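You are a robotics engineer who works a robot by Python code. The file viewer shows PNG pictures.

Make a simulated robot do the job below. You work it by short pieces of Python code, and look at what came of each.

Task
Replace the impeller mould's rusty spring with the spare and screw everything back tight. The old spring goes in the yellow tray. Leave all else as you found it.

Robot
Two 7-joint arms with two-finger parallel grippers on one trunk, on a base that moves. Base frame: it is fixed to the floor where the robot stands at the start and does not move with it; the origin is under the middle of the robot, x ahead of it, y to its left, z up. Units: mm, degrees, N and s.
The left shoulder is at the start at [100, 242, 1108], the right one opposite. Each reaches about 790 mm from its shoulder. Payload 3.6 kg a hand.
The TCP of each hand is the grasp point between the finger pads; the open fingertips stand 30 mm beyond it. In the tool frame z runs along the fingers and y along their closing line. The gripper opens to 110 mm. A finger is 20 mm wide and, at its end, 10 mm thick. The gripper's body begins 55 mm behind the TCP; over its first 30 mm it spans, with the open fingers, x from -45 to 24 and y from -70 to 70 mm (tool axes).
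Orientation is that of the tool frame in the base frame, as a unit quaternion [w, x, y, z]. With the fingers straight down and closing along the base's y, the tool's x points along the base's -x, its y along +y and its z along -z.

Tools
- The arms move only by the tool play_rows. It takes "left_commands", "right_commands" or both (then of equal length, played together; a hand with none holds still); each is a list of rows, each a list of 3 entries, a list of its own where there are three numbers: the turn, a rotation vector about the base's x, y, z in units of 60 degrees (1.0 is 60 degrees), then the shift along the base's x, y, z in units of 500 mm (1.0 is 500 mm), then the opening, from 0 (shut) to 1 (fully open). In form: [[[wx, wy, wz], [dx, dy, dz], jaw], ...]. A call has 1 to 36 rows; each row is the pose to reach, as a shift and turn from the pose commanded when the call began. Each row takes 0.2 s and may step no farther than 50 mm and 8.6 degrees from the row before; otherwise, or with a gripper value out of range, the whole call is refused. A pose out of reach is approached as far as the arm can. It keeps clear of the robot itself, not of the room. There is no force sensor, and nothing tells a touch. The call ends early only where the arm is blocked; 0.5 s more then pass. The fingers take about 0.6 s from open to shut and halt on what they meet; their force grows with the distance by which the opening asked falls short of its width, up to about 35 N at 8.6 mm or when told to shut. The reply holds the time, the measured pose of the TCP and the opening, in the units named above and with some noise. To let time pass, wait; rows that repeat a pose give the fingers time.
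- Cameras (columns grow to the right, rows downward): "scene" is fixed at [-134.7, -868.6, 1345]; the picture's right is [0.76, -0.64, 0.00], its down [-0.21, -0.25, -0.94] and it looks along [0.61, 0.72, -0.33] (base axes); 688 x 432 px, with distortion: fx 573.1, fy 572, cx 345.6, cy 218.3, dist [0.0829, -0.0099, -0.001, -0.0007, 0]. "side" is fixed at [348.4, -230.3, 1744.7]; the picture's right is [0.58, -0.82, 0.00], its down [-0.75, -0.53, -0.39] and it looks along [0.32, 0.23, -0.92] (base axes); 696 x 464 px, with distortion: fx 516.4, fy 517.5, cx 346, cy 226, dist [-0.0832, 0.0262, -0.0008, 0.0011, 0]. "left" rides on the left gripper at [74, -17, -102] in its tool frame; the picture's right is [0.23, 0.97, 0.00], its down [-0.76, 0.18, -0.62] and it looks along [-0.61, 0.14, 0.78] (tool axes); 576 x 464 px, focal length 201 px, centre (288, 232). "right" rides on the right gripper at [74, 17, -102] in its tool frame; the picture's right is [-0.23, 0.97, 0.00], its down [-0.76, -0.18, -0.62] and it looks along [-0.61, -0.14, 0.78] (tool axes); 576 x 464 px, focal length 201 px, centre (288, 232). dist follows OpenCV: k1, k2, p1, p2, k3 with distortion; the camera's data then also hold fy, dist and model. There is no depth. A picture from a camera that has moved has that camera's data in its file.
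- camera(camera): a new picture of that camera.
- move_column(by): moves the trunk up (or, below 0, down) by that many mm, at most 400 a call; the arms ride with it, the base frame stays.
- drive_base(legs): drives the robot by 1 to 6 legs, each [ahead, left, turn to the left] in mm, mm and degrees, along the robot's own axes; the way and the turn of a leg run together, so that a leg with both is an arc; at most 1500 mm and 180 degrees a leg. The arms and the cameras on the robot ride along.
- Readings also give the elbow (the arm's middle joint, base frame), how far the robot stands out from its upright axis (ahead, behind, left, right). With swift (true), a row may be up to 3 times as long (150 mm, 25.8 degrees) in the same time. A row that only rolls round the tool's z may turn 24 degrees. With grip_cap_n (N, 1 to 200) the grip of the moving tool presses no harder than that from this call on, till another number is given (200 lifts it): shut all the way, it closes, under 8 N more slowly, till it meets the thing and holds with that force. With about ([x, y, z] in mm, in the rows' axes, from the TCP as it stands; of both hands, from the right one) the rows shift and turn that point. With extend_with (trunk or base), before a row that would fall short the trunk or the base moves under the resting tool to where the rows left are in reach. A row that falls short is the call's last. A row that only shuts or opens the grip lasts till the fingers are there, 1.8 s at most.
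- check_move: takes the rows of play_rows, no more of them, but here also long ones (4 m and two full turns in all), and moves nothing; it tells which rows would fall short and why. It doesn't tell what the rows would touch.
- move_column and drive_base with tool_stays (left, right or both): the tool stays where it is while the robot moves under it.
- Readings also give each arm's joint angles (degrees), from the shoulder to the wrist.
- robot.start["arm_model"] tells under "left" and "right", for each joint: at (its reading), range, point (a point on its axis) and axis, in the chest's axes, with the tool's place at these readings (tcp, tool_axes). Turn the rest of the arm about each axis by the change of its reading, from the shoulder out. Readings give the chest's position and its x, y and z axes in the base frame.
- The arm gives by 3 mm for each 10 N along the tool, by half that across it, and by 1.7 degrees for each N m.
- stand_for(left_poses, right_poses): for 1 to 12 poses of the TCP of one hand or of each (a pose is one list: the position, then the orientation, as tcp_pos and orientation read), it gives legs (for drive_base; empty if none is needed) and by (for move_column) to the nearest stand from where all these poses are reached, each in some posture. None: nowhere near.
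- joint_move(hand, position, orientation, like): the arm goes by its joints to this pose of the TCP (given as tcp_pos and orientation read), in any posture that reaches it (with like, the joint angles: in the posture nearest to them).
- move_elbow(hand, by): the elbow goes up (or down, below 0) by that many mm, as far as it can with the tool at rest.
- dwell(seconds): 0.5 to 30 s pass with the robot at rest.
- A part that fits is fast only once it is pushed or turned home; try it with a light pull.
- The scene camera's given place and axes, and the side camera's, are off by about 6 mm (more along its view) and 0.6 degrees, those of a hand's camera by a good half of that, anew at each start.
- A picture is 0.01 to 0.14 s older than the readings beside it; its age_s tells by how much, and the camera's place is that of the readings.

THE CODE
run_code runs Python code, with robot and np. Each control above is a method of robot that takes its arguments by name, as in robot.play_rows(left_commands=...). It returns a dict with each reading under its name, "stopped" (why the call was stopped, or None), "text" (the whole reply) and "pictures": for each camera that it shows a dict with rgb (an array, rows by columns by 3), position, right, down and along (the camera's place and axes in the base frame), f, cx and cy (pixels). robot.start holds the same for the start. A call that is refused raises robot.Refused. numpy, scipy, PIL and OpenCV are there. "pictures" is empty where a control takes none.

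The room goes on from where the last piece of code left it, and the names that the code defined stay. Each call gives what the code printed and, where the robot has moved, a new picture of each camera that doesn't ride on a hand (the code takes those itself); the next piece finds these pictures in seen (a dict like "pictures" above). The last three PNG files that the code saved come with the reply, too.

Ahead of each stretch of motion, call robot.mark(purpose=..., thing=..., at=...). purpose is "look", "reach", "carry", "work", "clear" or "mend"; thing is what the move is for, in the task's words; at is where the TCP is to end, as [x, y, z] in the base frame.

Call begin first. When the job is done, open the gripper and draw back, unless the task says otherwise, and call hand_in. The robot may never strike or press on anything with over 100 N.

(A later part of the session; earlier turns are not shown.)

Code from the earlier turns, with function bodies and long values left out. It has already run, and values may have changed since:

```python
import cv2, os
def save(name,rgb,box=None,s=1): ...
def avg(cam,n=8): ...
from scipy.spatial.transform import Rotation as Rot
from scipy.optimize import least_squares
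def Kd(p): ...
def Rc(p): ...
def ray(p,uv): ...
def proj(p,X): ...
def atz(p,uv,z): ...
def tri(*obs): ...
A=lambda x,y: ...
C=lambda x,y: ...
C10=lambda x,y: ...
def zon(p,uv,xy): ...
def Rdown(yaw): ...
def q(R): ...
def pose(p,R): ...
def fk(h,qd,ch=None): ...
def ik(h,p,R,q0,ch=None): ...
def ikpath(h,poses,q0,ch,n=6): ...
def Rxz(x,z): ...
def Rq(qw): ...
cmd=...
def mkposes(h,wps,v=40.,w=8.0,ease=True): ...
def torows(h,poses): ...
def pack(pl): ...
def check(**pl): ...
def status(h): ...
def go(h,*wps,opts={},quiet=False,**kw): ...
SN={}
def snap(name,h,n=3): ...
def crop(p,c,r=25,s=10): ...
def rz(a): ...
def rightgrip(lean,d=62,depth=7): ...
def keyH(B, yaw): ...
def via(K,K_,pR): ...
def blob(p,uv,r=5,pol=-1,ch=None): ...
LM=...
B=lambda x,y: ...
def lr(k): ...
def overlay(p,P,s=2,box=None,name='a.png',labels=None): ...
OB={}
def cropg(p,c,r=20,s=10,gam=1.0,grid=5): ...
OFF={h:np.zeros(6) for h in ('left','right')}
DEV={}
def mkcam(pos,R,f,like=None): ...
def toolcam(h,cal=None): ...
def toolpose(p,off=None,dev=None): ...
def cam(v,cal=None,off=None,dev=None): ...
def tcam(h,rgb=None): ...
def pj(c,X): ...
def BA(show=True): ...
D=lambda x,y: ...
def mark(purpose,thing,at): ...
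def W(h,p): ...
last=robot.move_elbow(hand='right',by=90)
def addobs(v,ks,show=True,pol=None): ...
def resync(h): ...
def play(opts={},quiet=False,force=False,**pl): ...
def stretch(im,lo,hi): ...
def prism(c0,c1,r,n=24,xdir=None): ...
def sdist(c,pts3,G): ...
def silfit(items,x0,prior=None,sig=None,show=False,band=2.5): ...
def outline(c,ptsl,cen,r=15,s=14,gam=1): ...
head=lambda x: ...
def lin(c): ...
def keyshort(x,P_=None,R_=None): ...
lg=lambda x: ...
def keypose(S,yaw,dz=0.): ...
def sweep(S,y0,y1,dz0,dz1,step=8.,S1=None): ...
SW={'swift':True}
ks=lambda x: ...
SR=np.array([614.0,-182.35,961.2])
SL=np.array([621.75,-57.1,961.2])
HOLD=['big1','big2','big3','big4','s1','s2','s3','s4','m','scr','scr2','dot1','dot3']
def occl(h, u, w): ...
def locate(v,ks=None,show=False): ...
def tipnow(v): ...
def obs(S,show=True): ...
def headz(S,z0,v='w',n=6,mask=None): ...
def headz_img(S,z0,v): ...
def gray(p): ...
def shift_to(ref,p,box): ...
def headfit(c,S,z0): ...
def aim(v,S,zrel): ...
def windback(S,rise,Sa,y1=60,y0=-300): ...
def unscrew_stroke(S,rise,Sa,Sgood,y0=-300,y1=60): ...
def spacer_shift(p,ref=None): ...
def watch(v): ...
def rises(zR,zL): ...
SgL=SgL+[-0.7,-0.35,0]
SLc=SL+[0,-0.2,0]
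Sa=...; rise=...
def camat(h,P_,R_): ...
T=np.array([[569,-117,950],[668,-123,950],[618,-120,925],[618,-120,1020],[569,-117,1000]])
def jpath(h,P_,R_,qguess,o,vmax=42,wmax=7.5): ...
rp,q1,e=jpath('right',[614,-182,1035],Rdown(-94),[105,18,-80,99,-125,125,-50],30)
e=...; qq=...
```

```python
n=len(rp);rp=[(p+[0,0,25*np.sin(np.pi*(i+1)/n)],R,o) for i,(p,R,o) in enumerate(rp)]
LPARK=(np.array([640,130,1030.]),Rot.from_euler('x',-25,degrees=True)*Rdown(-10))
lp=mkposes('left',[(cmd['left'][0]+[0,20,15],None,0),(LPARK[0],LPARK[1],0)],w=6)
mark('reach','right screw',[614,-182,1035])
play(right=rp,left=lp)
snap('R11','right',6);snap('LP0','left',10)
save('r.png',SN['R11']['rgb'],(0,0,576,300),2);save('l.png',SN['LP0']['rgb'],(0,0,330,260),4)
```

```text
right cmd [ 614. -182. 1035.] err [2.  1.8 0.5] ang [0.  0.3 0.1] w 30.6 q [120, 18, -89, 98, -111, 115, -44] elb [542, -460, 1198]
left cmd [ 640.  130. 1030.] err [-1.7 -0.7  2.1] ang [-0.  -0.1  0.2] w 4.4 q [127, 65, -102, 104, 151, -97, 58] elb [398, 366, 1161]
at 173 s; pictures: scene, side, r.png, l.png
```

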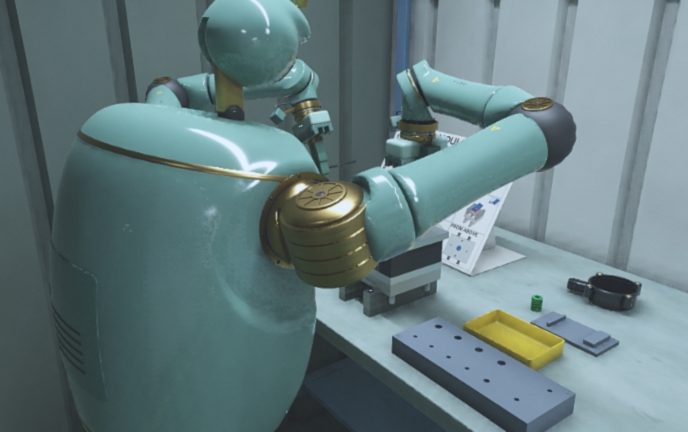

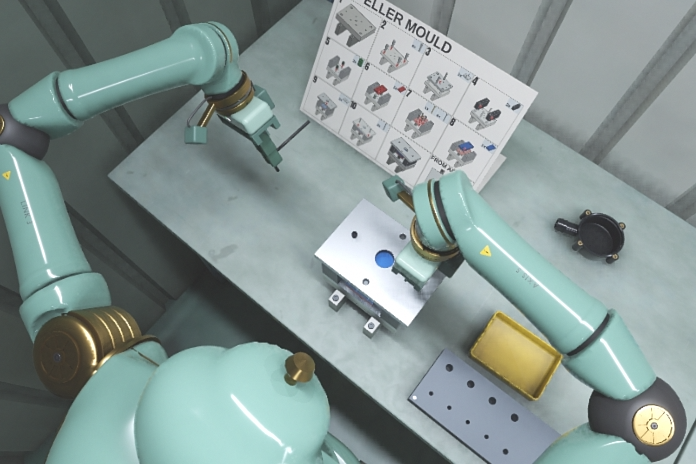

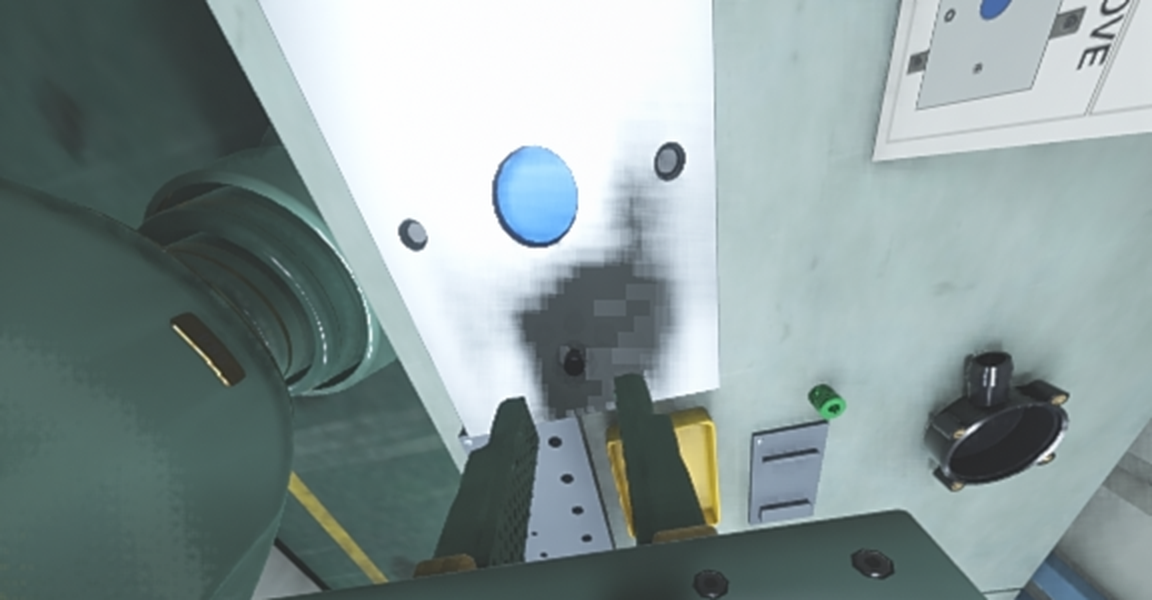

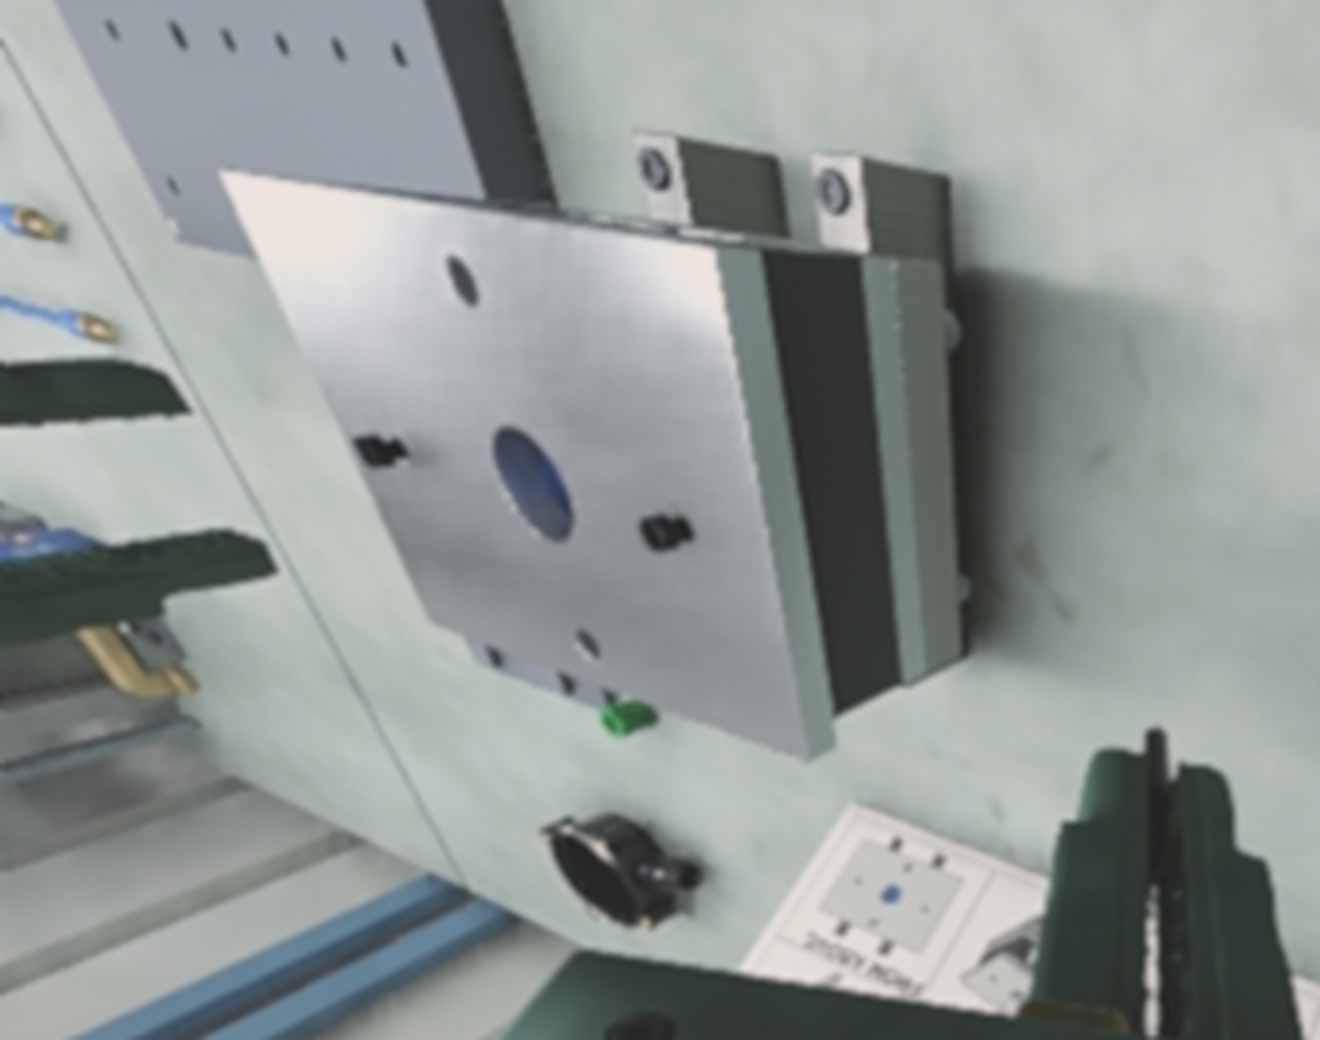

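```python
SN['R11']['cmd']=None
for k in [k for k in OB if k[1] in('rodF','rodB')]: pass
addobs('R11',['big1','big2','big3','big4','dot3'])
addobs('LP0',['s1','s2','s3','s4','m','scr2','scr'])
BA()
P_,R_=toolpose(SN['R11'],dev=DEV['R11']);print(P_-cmd['right'][0],np.degrees((R_*cmd['right'][1].inv()).as_rotvec()),DEV['LP0'])
ring=lambda x:prism(x[:3],x[:3]-[0,0,.01],x[3],32)
cR,cP=cam('R11'),cam('LP0')
for k,r0 in(('rodF',5.3),('rodB',5.3),('ctr',15.5)):
    x0=np.r_[LM[k][:2],955.2,r0] if k!='ctr' else np.array([617.9,-119.7,955.2,r0])
    x=silfit([(lin(c),ring,None,None if k!='ctr' else [1,0,0]) for c in (cR,cP,cam('L2'),cam('L6'))[:2 if k=='ctr' else 3]],x0,show=True,band=1.6);print(k,x);globals()['H_'+k]=x
save('a.png',np.hstack([outline(cR,[ring(H_rodF)],pj(cR,H_rodF[:3])[0],15,10),outline(cR,[ring(H_rodB)],pj(cR,H_rodB[:3])[0],15,10),outline(cR,[ring(H_ctr)],pj(cR,H_ctr[:3])[0],30,5),outline(cR,[head(np.r_[SR+[0,0,5],5,6])],(286,180),15,10,.6)]))
```

```text
R11 {'big1': [0.4, -0.4], 'big2': [0.5, -0.3], 'big3': [0.4, -0.3], 'big4': [0.5, -0.2], 'dot3': [0.2, -0.2]}
LP0 {'s1': [0.3, -0.1], 's2': [0.3, -0.3], 's3': [0.3, -0.4], 's4': [0.3, -0.3], 'm': [0.4, -0.4], 'scr2': [0.2, -0.5], 'scr': [0.5, -0.3]}
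{'C0': 0.07, 'L0': 0.05, 'L1': 0.07, 'L2': 0.06, 'L5': 0.13, 'L6': 0.1, 'L7': 0.07, 'L8': 0.09, 'LP0': 0.06, 'R0': 0.06, 'R1': 0.1, 'R11': 0.07, 'R2': 0.06, 'R3': 0.05, 'R6': 0.23, 'R8': 0.09, 'S0': 0.07, 'fing': 0.83}
bad []
left [ 0.9  -0.27 -4.68 -0.03  0.38  0.44 -0.06] [-0.77 -0.63  1.54  0.04  0.01  0.03]
right [-0.72  0.83  5.94  0.21  0.07 -0.36  0.  ] [ 0.12  0.71  0.54  0.11  0.04 -0.01]
S0 [-0.23  3.48  1.41 -0.37 -0.17 -0.11  0.  ] 
C0 [-4.33 -3.16 -1.31 -0.34 -0.25 -0.19  0.  ] 
[1.51 1.83 0.88] [0.   0.36 0.09] [-0.27 -0.01  0.13 -0.05 -0.05  0.05]
rms 1.98
rodF [ 568.38 -116.48  954.6     5.48]
rms 1.19
rodB [ 667.47 -122.16  954.46    5.58]
rms 1.24
ctr [ 617.97 -119.31  954.68   16.02]
at 173 s; pictures: a.png
```

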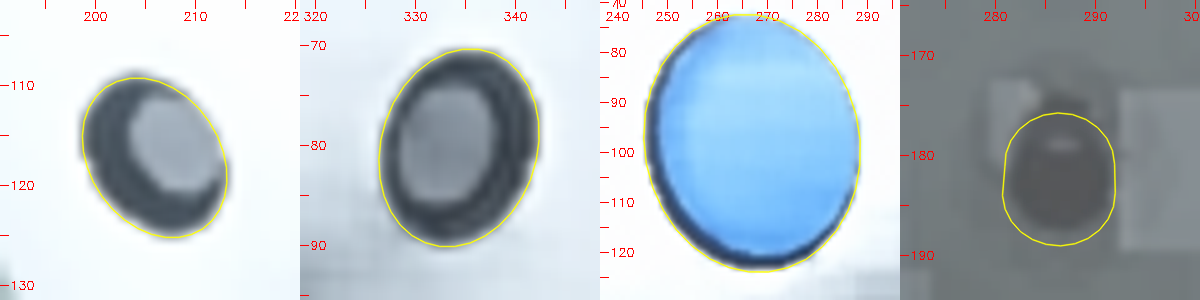

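```python
cmd['right'][0]=P_-OFF['right'][:3];cmd['right'][1]=Rot.from_rotvec(-np.radians(OFF['right'][3:]))*R_
def WR(h,R): return Rot.from_rotvec(-np.radians(OFF[h][3:]))*R
def RP(p,yaw,o,v=None):
    t=(W('right',p),WR('right',Rdown(yaw)),o)
    return t if v is None else t+(v,)
YS=-93.5
mark('reach','right screw',[SR[0],SR[1],987.5])
go('right',RP([SR[0],SR[1],1000],YS,22,20),RP([SR[0],SR[1],987.5],YS,22,7))
snap('t','right',3);c=cam('t');snap('w','left',3)
a=outline(c,[head(np.r_[SR+[0,0,5],5,6])],(286,205),25,8,.6)
go('right',(None,None,0),opts={'grip_cap_n':15})
snap('t','right',3);c=cam('t')
b=outline(c,[head(np.r_[SR+[0,0,5],5,6])],(286,205),25,8,.6)
mark('carry','right screw',[SR[0],SR[1],1085])
go('right',RP([SR[0],SR[1],995],YS,0,4))
snap('w','left',3)
save('a.png',np.hstack([a,b,cropg(SN['w'],(90,113),25,8)]))
```

```text
right cmd [ 613.9 -183.1  987. ] err [-0.2 -1.3  0.5] ang [ 0.4  0.2 -0.6] w 22.6 q [115, 20, -91, 102, -114, 110, -39] elb [548, -464, 1167]
right cmd [ 613.9 -183.1  987. ] err [-0.3 -1.4  0.7] ang [ 0.5  0.3 -0.1] w 9.3 q [115, 20, -91, 102, -114, 110, -40] elb [548, -464, 1167]
right cmd [ 613.9 -183.1  994.5] err [-0.1 -0.4 -0.7] ang [ 0.5  0.1 -0.1] w 9.3 q [116, 19, -90, 102, -114, 111, -40] elb [545, -466, 1175]
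at 176 s; pictures: scene, side, a.png
```

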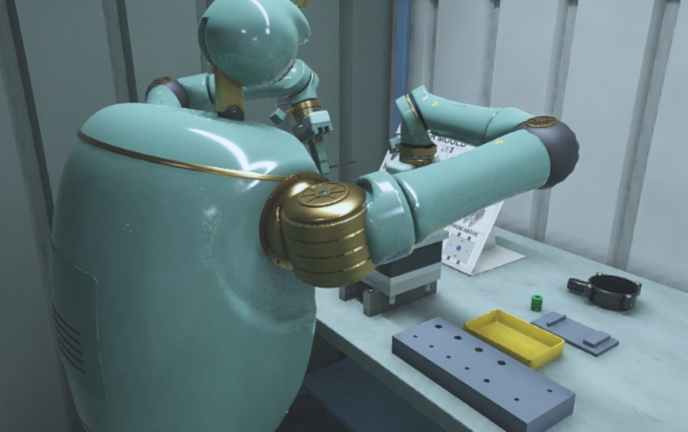

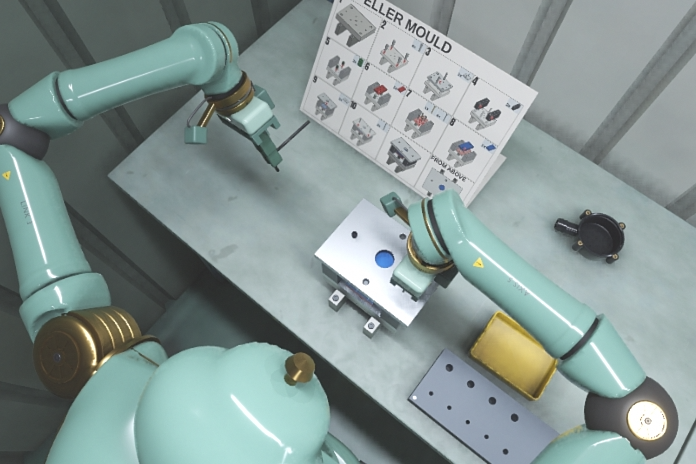

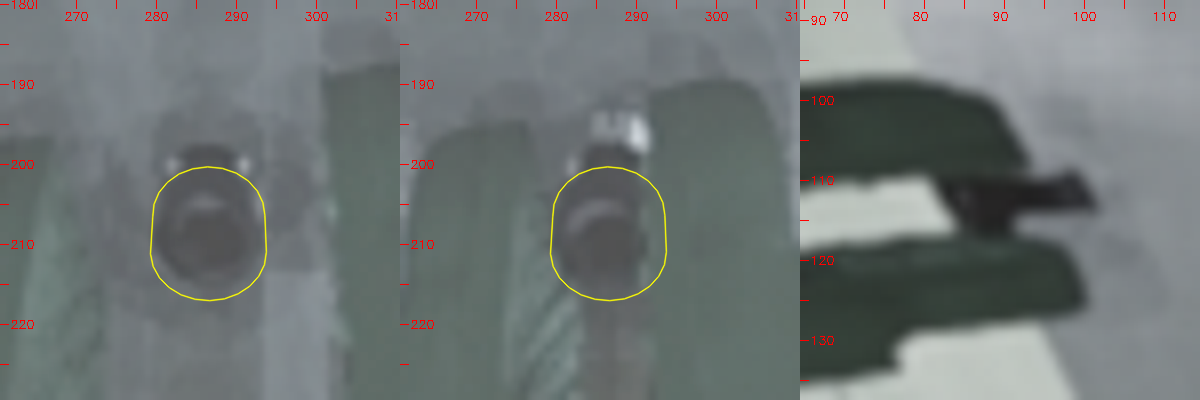

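```python
go('right',RP([SR[0],SR[1],1030],YS,0,15),RP([SR[0],SR[1],1085],YS,0,20))
snap('R12','right',6);snap('w','left',6)
save('a.png',np.hstack([cropg(SN['R12'],(286,170),50,6),cropg(SN['w'],(55,105),50,6)]))
```

```text
right cmd [ 613.9 -183.1 1084.5] err [0.6 0.1 0.6] ang [ 0.4  0.2 -0.2] w 9.3 q [126, 18, -88, 95, -107, 119, -48] elb [532, -459, 1230]
at 177 s; pictures: scene, side, a.png
```

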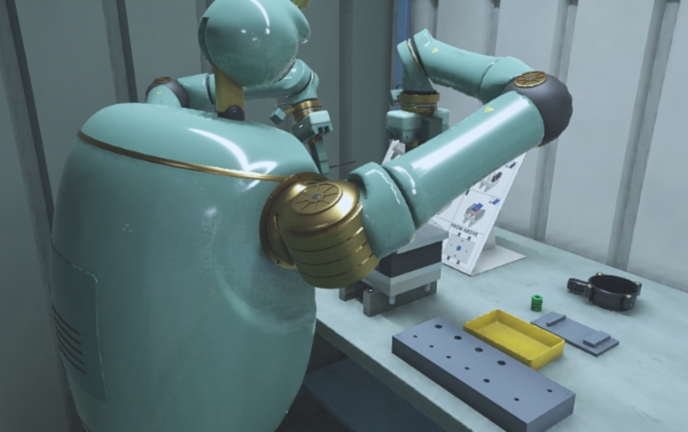

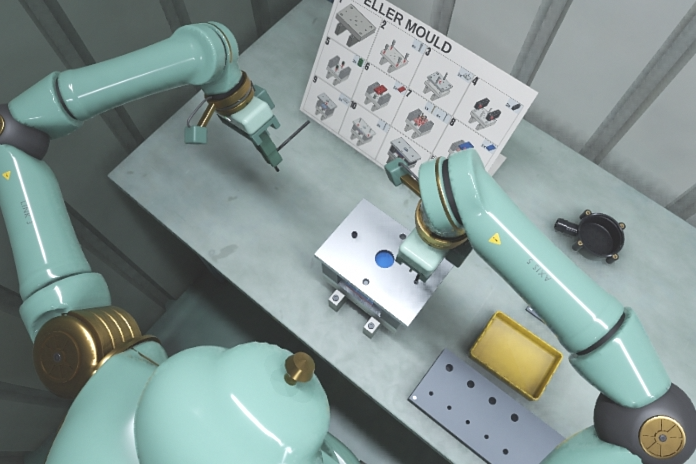

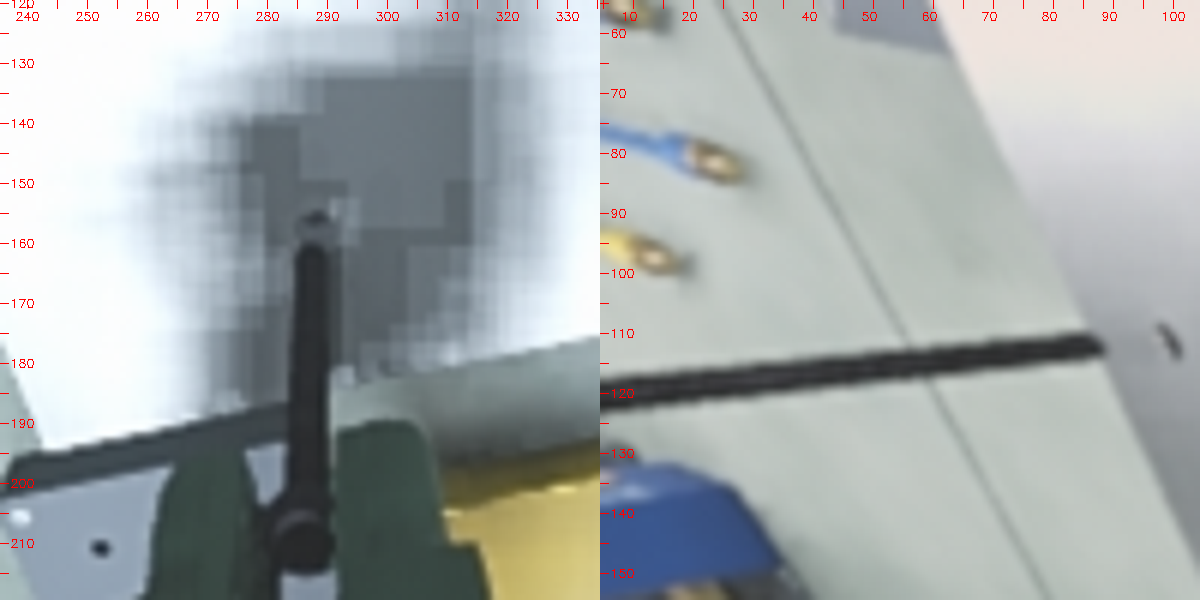

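```python
def occl(h,u,w):
    if u[0]<80: return u[1]>330
    vb=(235+ (u[0]-130)*0.09) if h=='left' else (300-(u[0]-130)*0.15)
    if u[1]>vb-6: return True
    for s in(-1,1):
        c=tcam(h);P3=np.array([[x,s*y,z] for x in(-11,11) for y,z in((w/2-1,31),(w/2+12,31),(w/2+20,10),(w/2+22,-55),(w/2-1,-55))])
        if sdist(c,P3,np.array([u]))[0]<4: return True
    return False
def locate(v,ks=None,show=False,skip=()):
    p=SN[v];h=p['hand'];DEV[v]=np.zeros(6);c=cam(v);o=[]
    for k in ks or HOLD:
        if k in skip: continue
        u=pj(c,LM[k])[0];dz=(LM[k]-c['position'])@c['along']
        if dz<30 or not(8<u[0]<568 and 5<u[1]) or occl(h,u,p['w']): continue
        d=LM[k]-c['position'];t=(950-c['position'][2])/d[2];X=c['position']+d*t-[617.9,-119.5,0]
        if 0<t<1 and abs(X[0])<72 and abs(X[1])<100: continue
        rp=lr(k)*c['f']/dz;pl=1 if k.startswith('dot') else -1
        b=blob(c,u,rp*1.3+3,pl);b=None if b is None else blob(c,b,rp*1.3+2,pl)
        if b is not None and np.linalg.norm(b-u)<4.5: o.append((k,b))
    if len(o)<2: print('few',len(o));return DEV[v]
    X=np.array([LM[k] for k,b in o]);U=np.array([b for k,b in o])
    s=least_squares(lambda d:np.r_[(pj(cam(v,dev=d),X)-U).ravel()/.12,d/np.array([.8,.8,.8,.2,.2,.2])],np.zeros(6),loss='soft_l1')
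    DEV[v]=s.x
    if show: print(v,[k for k,b in o],'dev',s.x,'rms',np.sqrt(np.mean(s.fun[:-6]**2)).round(2))
    return s.x
locate('R12',show=True);locate('w',show=True)
P12,R12=toolpose(SN['R12'],dev=DEV['R12'])
def rodt(x,r=3.0,top=(0,0,27),frac=.5):
    t=np.array(x[:3]);return prism(t,t+(np.array(top)-t)*frac,r)
c1,c2=cam('R12'),cam('w')
x=silfit([(lin(c1),lambda x:P12+R12.apply(rodt(x,x[3])),lambda G:(G[:,1]>158.5)&(G[:,1]<172),None),(lin(c2),lambda x:P12+R12.apply(rodt(x,x[3])),lambda G:G[:,0]>62,None)],[0,0,112,2.9],show=True,band=2)
print('tip in tool',x,P12+R12.apply(x[:3]));TIP_R=x[:3].copy()
YH=-93.5
def tippose(X,yaw,T,o=0):
    R=Rdown(yaw);return RP(np.array(X)-R.apply(T),yaw,o)
H1=LM['scr2'].copy();H2=LM['scr'].copy();print(H1,H2)
print(check(right=mkposes('right',[tippose([570,-300,975],YH,TIP_R),tippose(H1+[0,0,15],YH,TIP_R),tippose(H1+[0,0,-30],YH,TIP_R)])))
```

```text
R12 ['dot1', 'dot3'] dev [-0.75  0.91  0.76  0.08  0.16 -0.1 ] rms 0.38
w ['s1', 's2', 's3', 's4', 'm', 'scr', 'scr2'] dev [-0.24  0.39 -0.05 -0.05  0.03  0.11] rms 0.36
rms 1.36
tip in tool [  0.61   0.8  117.32   2.74] [ 613.76 -180.72  968.44]
[ 489.36 -507.54  832.64] [ 543.42 -525.81  832.65]
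every row is in reach
at 177 s; pictures: scene, side
```

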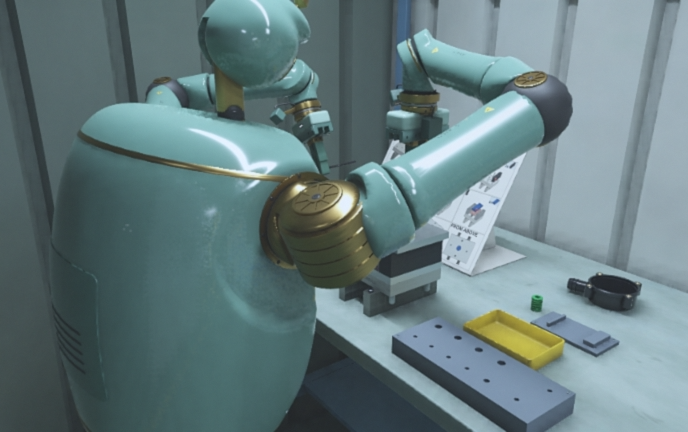

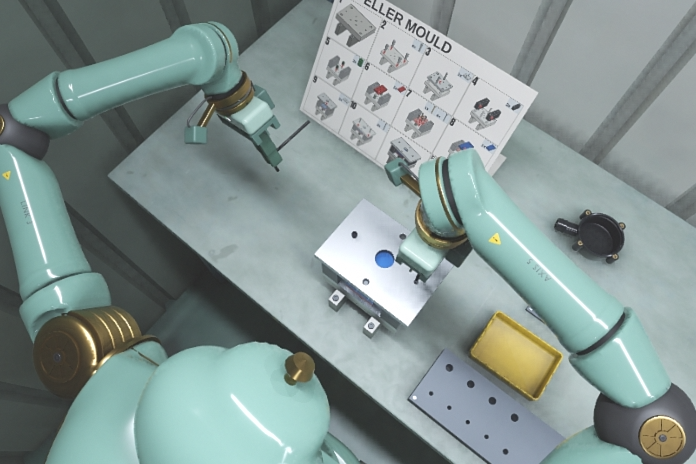

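```python
def smooth(h,wps,v=40.,w=7.5,rounds=2):
    ps=mkposes(h,wps,v,w);P_=np.array([cmd[h][0]]+[p for p,R,o in ps])
    for _ in range(rounds): P_[1:-1]=0.25*P_[:-2]+0.5*P_[1:-1]+0.25*P_[2:]
    return [(P_[i+1],R,o) for i,(p,R,o) in enumerate(ps)]
def flow(h,*wps,opts={},quiet=False,**kw): return play(opts,quiet,**{h:smooth(h,wps,**kw)})
mark('carry','right screw',tippose(H2+[0,0,-28],YH,TIP_R)[0])
flow('right',tippose([590,-290,975],YH,TIP_R),tippose(H2+[0,10,40],YH,TIP_R),tippose(H2+[0,0,20],YH,TIP_R)+(12,))
snap('R13','right',6);locate('R13',show=True,skip=('scr',))
def tipfit(v,T,r=2.8,mk=None,top=(0,0,27),vlo=None):
    c=tcam('right',SN[v]['rgb']);c['hand']='right';u=pj(c,T)[0]
    x=silfit([(lin(c),lambda x:rodt([x[0],x[1],T[2]],r,top),mk or (lambda G:G[:,1]<u[1]+10),None)],T[:2],band=2)
    return np.r_[x,T[2]]
def tipworld(v,T):
    P_,R_=toolpose(SN[v],dev=DEV[v]);return P_+R_.apply(T)
T=tipfit('R13',TIP_R);print(T,tipworld('R13',T)-H2)
c=cam('R13');P_,R_=toolpose(SN['R13'],dev=DEV['R13'])
save('a.png',np.hstack([outline(c,[P_+R_.apply(rodt(T,2.8)),ring(np.r_[H2,3.5])],(287,162),15,14),cv2.resize(c['rgb'][:300],(806,420))]))
```

```text
right cmd [ 542.5 -527.1  969.4] err [-0.5 -2.3  0.8] ang [ 0.5  0.1 -0.2] w 9.3 q [126, 84, -103, 125, -122, 119, -85] elb [307, -698, 1125]
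R13 ['big4', 's4', 'm', 'scr2'] dev [-0.54 -1.66  0.3   0.06  0.13 -0.14] rms 0.83
[ -0.53   0.34 117.32] [-1.34 -2.64 20.29]
at 180 s; pictures: scene, side, a.png
```

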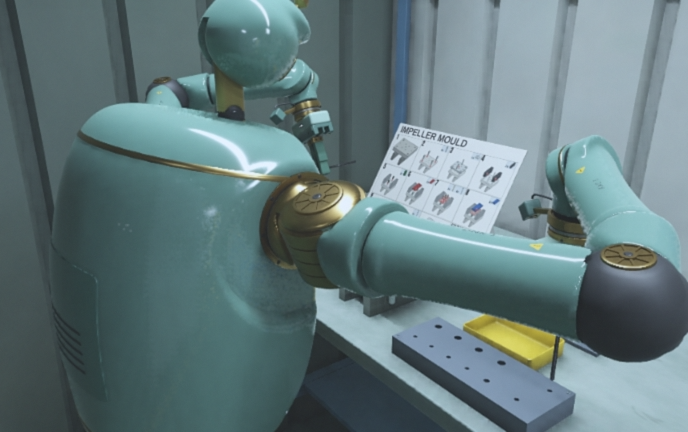

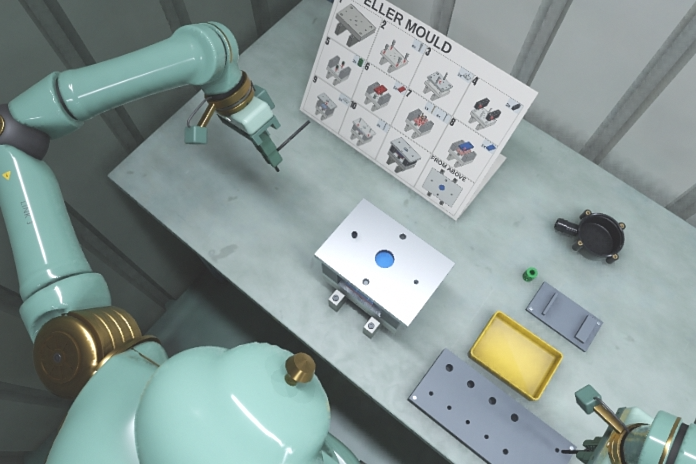

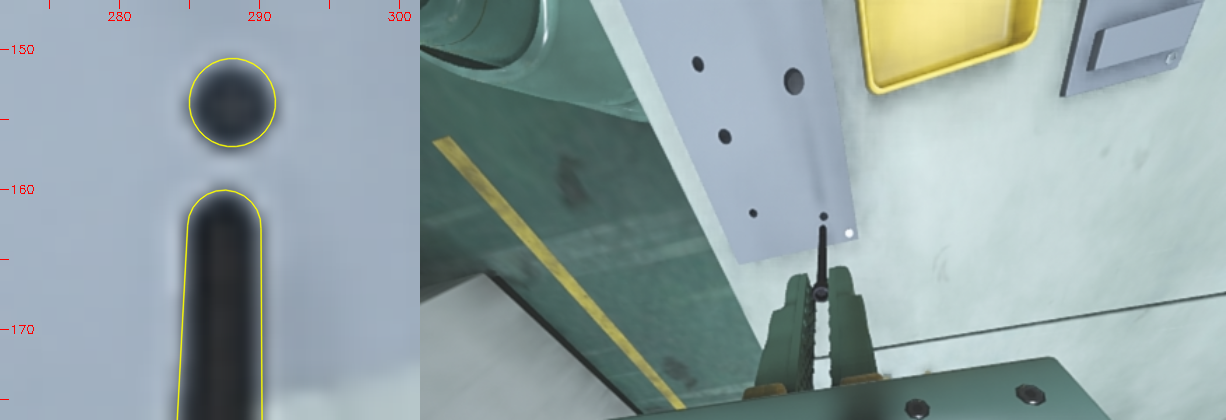

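```python
def nudge(h,d,n=2,o=None):
    p,R,o0=cmd[h];return play(quiet=True,**{h:[(p+np.array(d,float)*(i+1)/n,R,o0 if o is None else o) for i in range(n)]})
def servo(T,X,heights,skip=(),ks=None,first=None,tol=0.3,gain=1.0):
    """bring tool point T over X at the given heights, measuring at each stop"""
    e=first
    for hgt in heights:
        if e is not None:
            d=np.r_[-gain*e[:2],hgt-e[2]];nudge('right',d,max(2,int(np.ceil(np.linalg.norm(d)/8))))
        snap('t','right',4);locate('t',ks,skip=skip);e=tipworld('t',T)-X;print('  at',hgt,'err',e,'dev',DEV['t'])
    return e
TIP_R=T;HOLD=HOLD+['dot2'];LM['dot2'][2]=LM['dot1'][2]
LM['dot2']=atz(cam('R13'),blob(SN['R13'],(306,166),6,1),LM['dot1'][2])
locate('R13',show=True);e=tipworld('R13',T)-H2;print(e)
e=servo(T,H2,[10,4],skip=('scr',),first=e)
c=cam('t');P_,R_=toolpose(SN['t'],dev=DEV['t'])
save('a.png',np.hstack([outline(c,[P_+R_.apply(rodt(T,2.8)),ring(np.r_[H2,3.5])],(287,162),15,14)]))
```

```text
R13 ['big4', 's4', 'm', 'scr', 'scr2', 'dot2'] dev [-0.49 -1.6   0.22  0.05  0.14 -0.12] rms 1.25
[-1.31 -2.61 20.22]
  at 10 err [-0.04  0.91  9.87] dev [-0.56 -0.78  0.09  0.1   0.13 -0.21]
  at 4 err [ 0.04 -0.35  4.34] dev [-0.49 -1.08  0.43  0.07  0.14 -0.24]
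at 182 s; pictures: scene, side, a.png
```

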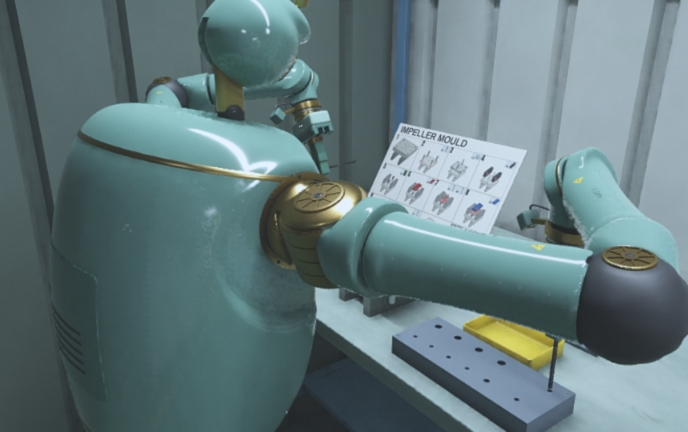

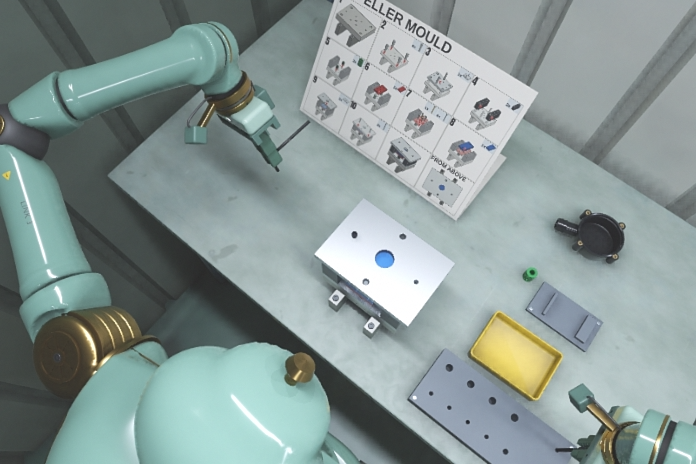

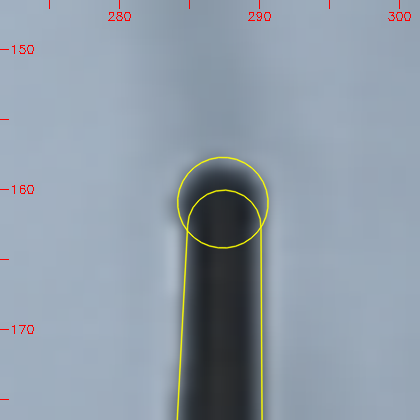

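```python
nudge('right',[0,0.15,-10.3],4)
snap('t','right',3);locate('t',skip=('scr',));e=tipworld('t',T)-H2;print(e,DEV['t'])
c=cam('t');P_,R_=toolpose(SN['t'],dev=DEV['t']);a=cropg(c,(287,185),35,6,.7)
if DEV['t'][2]<2:
    nudge('right',[0,0,-16],4)
    snap('t','right',3);locate('t',skip=('scr',));e=tipworld('t',T)-H2;print(e,DEV['t'])
save('a.png',np.hstack([cropg(SN['R13'],(287,185),35,6,.7),a,cropg(SN['t'],(287,185),35,6,.7)]))
```

```text
[ 1.01  0.07 -6.01] [ 0.3  -1.14  0.38  0.23  0.05 -0.2 ]
[  0.83   0.11 -21.82] [ 0.12 -1.31  0.57  0.34  0.06 -0.26]
at 184 s; pictures: scene, side, a.png
```

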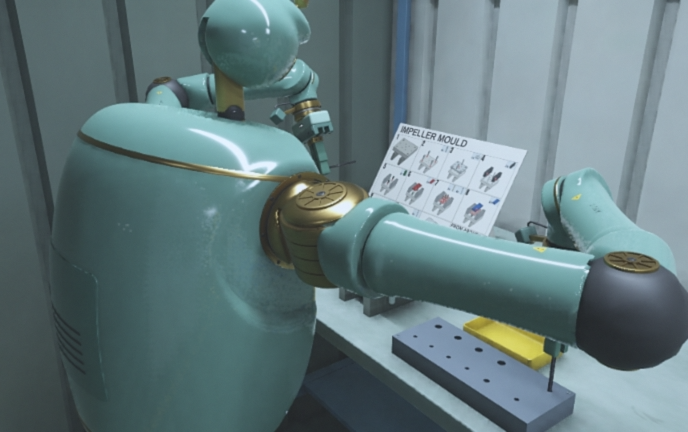

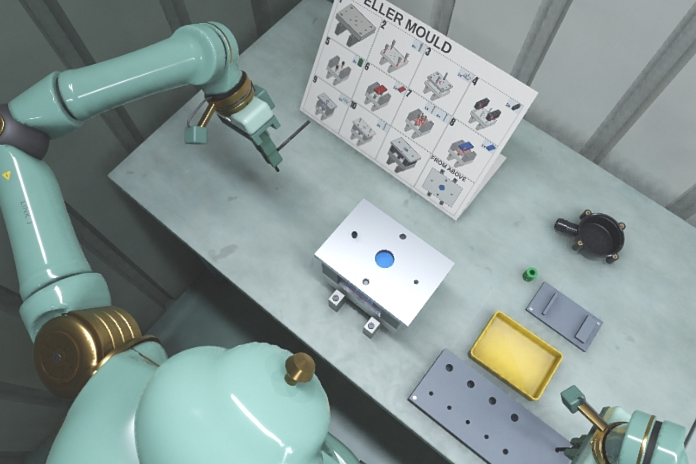

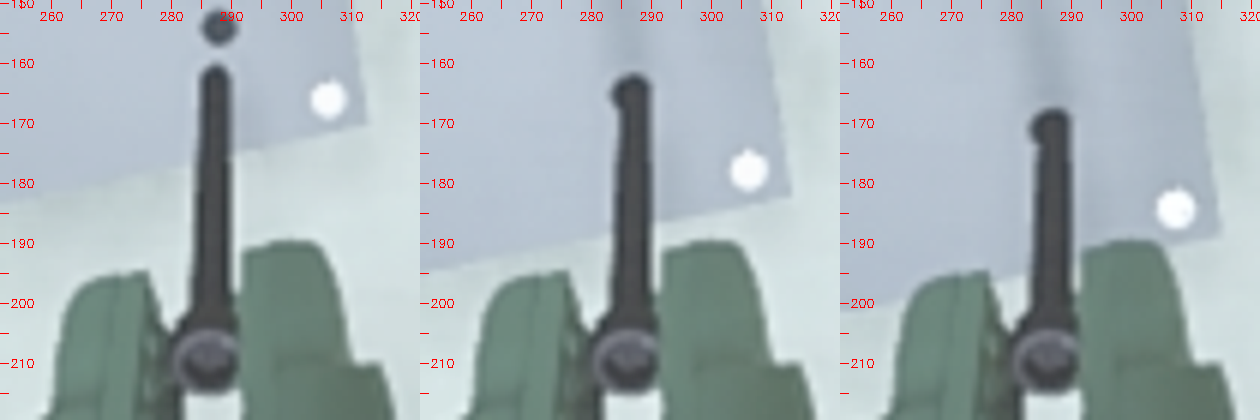

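```python
nudge('right',[-0.5,0,-4],2)
snap('t','right',3);locate('t',skip=('scr',));print(tipworld('t',T)-H2,DEV['t'])
PUT={'scrR':list(cmd['right'])}
mark('clear','right screw',cmd['right'][0]+[0,0,40])
go('right',(None,None,22))
snap('R14','right',4);locate('R14',skip=('scr',))
go('right',(cmd['right'][0]+[0,0,40],None,22,20))
snap('R15','right',4);locate('R15',skip=('scr',))
hx=silfit([(lin(cam(v)),lambda x:prism(x[:3],x[:3]-[0,0,6],4.85),None,None) for v in('R14',)],np.r_[H2[:2],H2[2]+96-27],prior=lambda x:[(x[1]-H2[1])/.3]);print(hx-H2)
save('a.png',np.hstack([outline(cam(v),[head(np.r_[hx,5,6])],(287,190),35,6,.7) for v in ('R14','R15')]))
```

```text
[ -0.97  -0.23 -25.98] [-0.96 -1.73  0.42  0.38  0.16 -0.35]
right cmd [ 543.3 -525.2  923. ] err [ 0.9 -1.4  1. ] ang [ 0.2  0.1 -0.3] w 22.3 q [119, 84, -105, 126, -123, 109, -79] elb [307, -695, 1115]
right cmd [ 543.3 -525.2  963. ] err [-0.1 -0.7  2.3] ang [ 0.2  0.1 -0.3] w 22.3 q [123, 84, -101, 126, -123, 118, -84] elb [311, -699, 1126]
[ 22.58  -0.11 186.51]
at 186 s; pictures: scene, side, a.png
```

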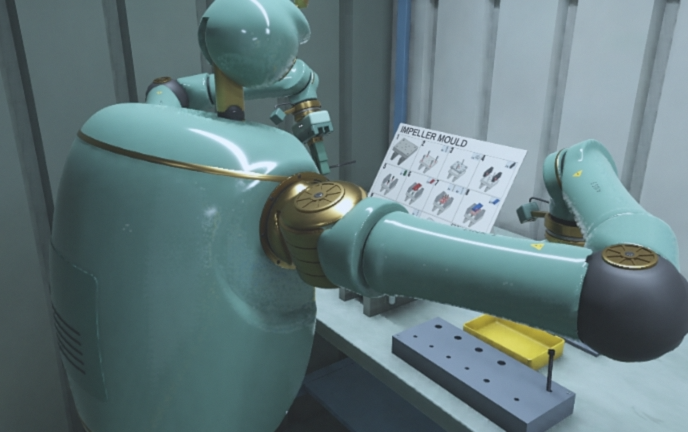

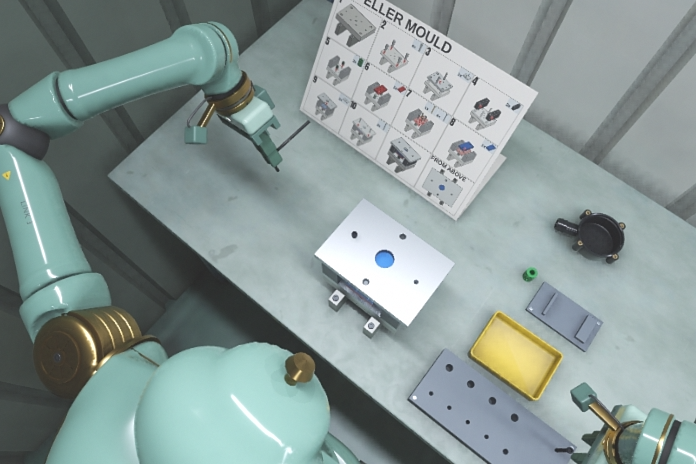

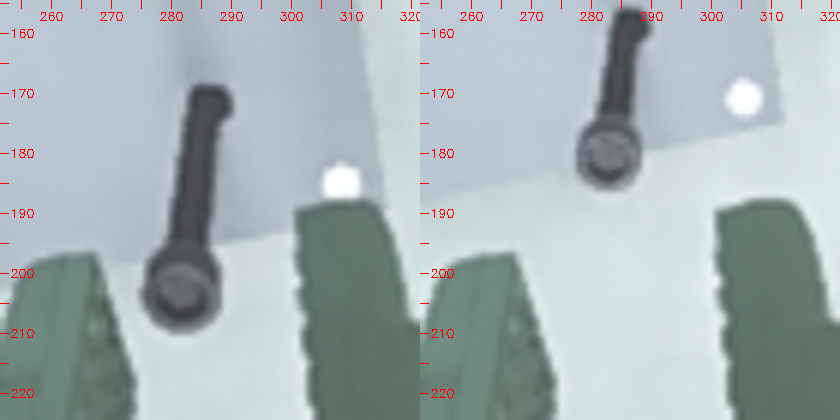

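```python
SN['scrR_stand']=SN['R15'];DEV['scrR_stand']=DEV['R15']
mark('reach','left screw',[SL[0],SL[1],987.5])
flow('right',RP([560,-440,1030],YS,22),RP([SL[0],SL[1]-25,1030],YS,22),RP([SL[0],SL[1],1008],YS,22,12))
snap('R16','right',4);snap('w','left',3);locate('w',show=True)
def locate_sil(v,items,show=True,sp=(1,1,.8,.2,.2,.2)):
    """pose deviation of a hand view from outlines of known things: items=(pts3,mask,ch)"""
    p=SN[v];DEV[v]=np.zeros(6);c0=lin(cam(v))
    def back(d,P3): # move the world instead of the camera
        P0,R0_=toolpose(p);P1,R1=toolpose(p,dev=d);return P0+R0_.apply(R1.inv().apply(P3-P1))
    d=silfit([(c0,(lambda d,P3=P3:back(d,P3)),mk,ch) for P3,mk,ch in items],np.zeros(6),prior=lambda d:d/np.array(sp)*2,band=2,show=False)
    DEV[v]=d
    if show: print(v,'dev',d)
    return d
c=cam('R16')
save('a.png',np.hstack([outline(c,[head(np.r_[SL+[0,0,5],5,6])],(287,195),30,7,.6),cv2.resize(c['rgb'][:300],(806,420))]))
```

```text
right cmd [ 621.6  -57.8 1007.5] err [ 1.  -1.6  0.1] ang [ 0.1  0.2 -0.3] w 22.3 q [118, -4, -91, 77, -111, 111, -41] elb [552, -339, 1184]
w ['s1', 's2', 's3', 's4', 'm', 'scr', 'scr2'] dev [ 0.34  0.72  0.   -0.01  0.29  0.13] rms 9.11
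at 190 s; pictures: scene, side, a.png
```

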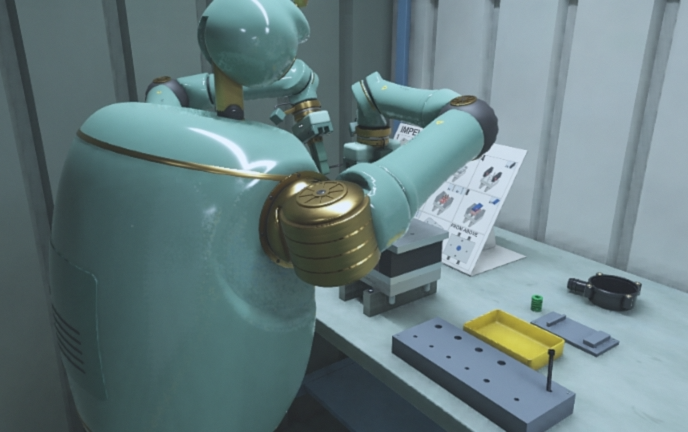

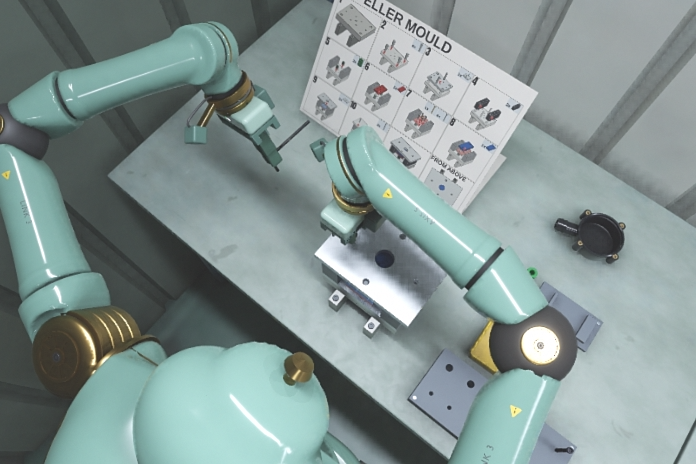

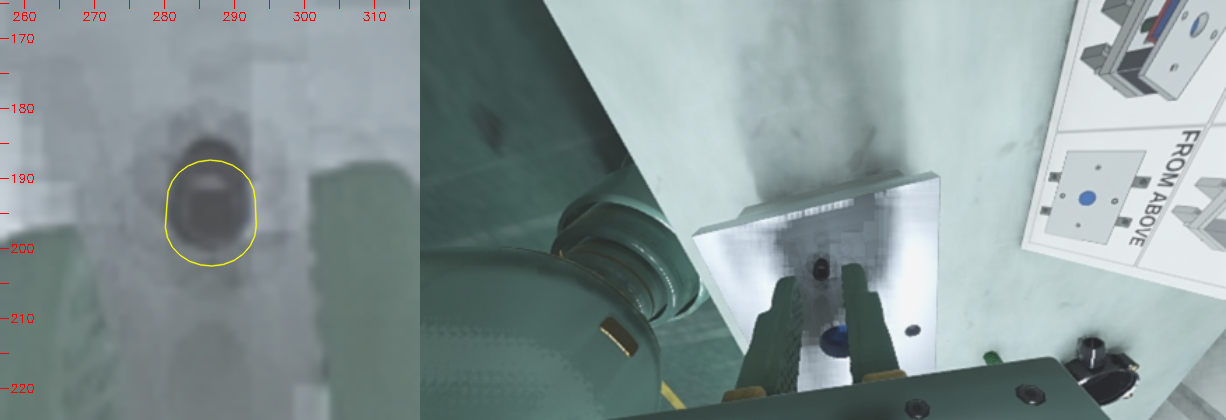

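```python
HOLD.remove('scr')
go('right',RP([SL[0],SL[1]+1,987.5],YS,22,7))
go('right',(None,None,0))
mark('carry','left screw',tippose(H1+[0,0,-26],YH,TIP_R)[0])
go('right',RP([SL[0],SL[1]+1,995],YS,0,4),RP([SL[0],SL[1]+1,1030],YS,0,15),RP([SL[0],SL[1]+1,1087],YS,0,20))
snap('R17','right',4);snap('w','left',3)
save('a.png',np.hstack([cropg(SN['R17'],(286,170),50,5),cropg(SN['w'],(110,140),100,5//2)[:400].repeat(1,0) if False else cv2.resize(SN['w']['rgb'][20:220,20:220],(500,500))]))
```

```text
right cmd [621.6 -56.8 987. ] err [ 0.4 -1.   0.5] ang [ 0.2  0.1 -0.3] w 22.3 q [116, -4, -92, 78, -112, 109, -39] elb [554, -341, 1172]
right cmd [621.6 -56.8 987. ] err [ 0.5 -0.5  0.6] ang [ 0.1  0.2 -0.3] w 8.7 q [116, -4, -92, 78, -112, 109, -39] elb [554, -339, 1173]
right cmd [ 621.6  -56.8 1086.5] err [-1.4 -0.5  0.5] ang [ 0.2  0.1 -0.2] w 9.0 q [127, -6, -89, 70, -107, 119, -50] elb [532, -331, 1234]
at 194 s; pictures: scene, side, a.png
```

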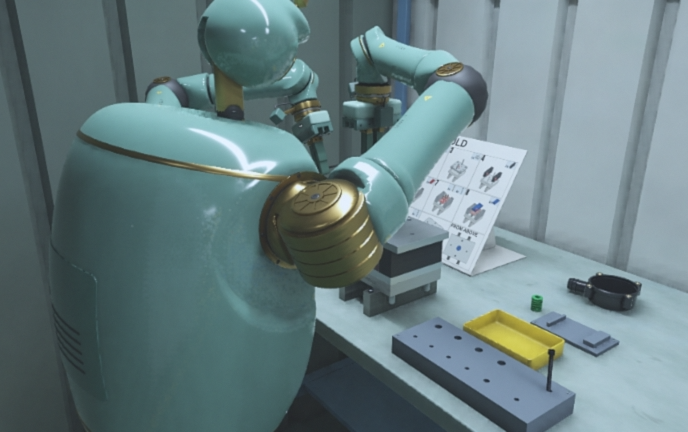

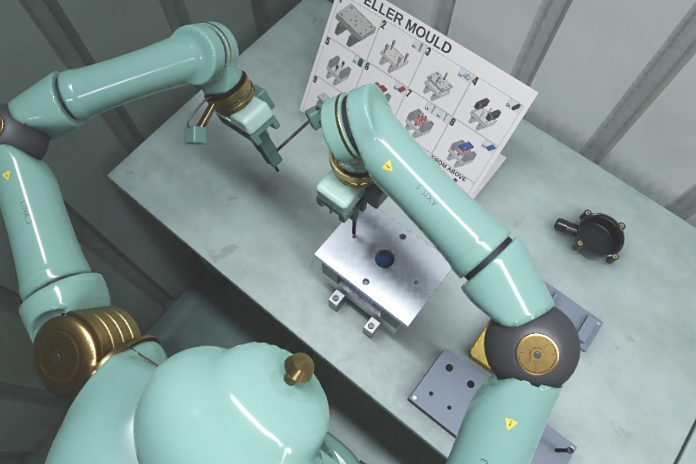

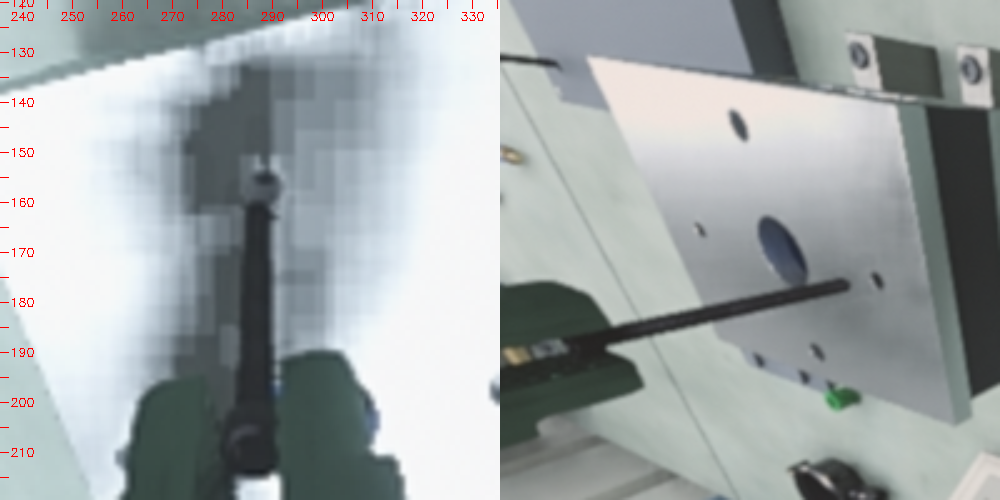

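```python
def servo(T,X,heights,skip=(),ks=None,first=None,gain=0.75):
    e=first
    for hgt in heights:
        if e is not None:
            d=np.r_[-gain*e[:2],hgt-e[2]];nudge('right',d,max(2,int(np.ceil(np.linalg.norm(d)/8))))
        snap('t','right',4);locate('t',ks,skip=skip);e=tipworld('t',T)-X;print('  at',hgt,'err',e,'dev',DEV['t'])
    return e
flow('right',tippose([560,-260,975],YH,TIP_R),tippose(H1+[0,25,60],YH,TIP_R),tippose(H1+[0.5,1.5,20],YH,TIP_R)+(12,))
snap('R18','right',5);locate('R18',show=True)
T=tipfit('R18',TIP_R);e=tipworld('R18',T)-H1;print(T,e)
e=servo(T,H1,[4],skip=('scr2',),first=e)
if np.linalg.norm(e[:2])>0.8: e=servo(T,H1,[2],skip=('scr2',),first=e)
c=cam('t');P_,R_=toolpose(SN['t'],dev=DEV['t'])
save('a.png',np.hstack([outline(c,[P_+R_.apply(rodt(T,2.8)),ring(np.r_[H1,3.5])],(287,162),15,14),cv2.resize(c['rgb'][:300],(806,420))]))
```

```text
right cmd [ 489.4 -506.2  969.4] err [-0.7 -2.7  0.9] ang [ 0.3  0.  -0.2] w 9.0 q [123, 90, -97, 138, -122, 122, -80] elb [280, -701, 1113]
R18 ['big4', 's4', 'm', 'scr2', 'dot2'] dev [-0.81 -1.35  0.12 -0.14  0.   -0.19] rms 11.13
[ -0.04   0.19 117.32] [-0.45  0.35 20.12]
  at 4 err [-0.26  0.83  3.11] dev [-0.25 -1.78 -0.77  0.43  0.35 -0.18]
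  at 2 err [0.05 0.14 2.36] dev [-0.29 -1.53 -0.4   0.27  0.28 -0.19]
at 199 s; pictures: scene, side, a.png
```

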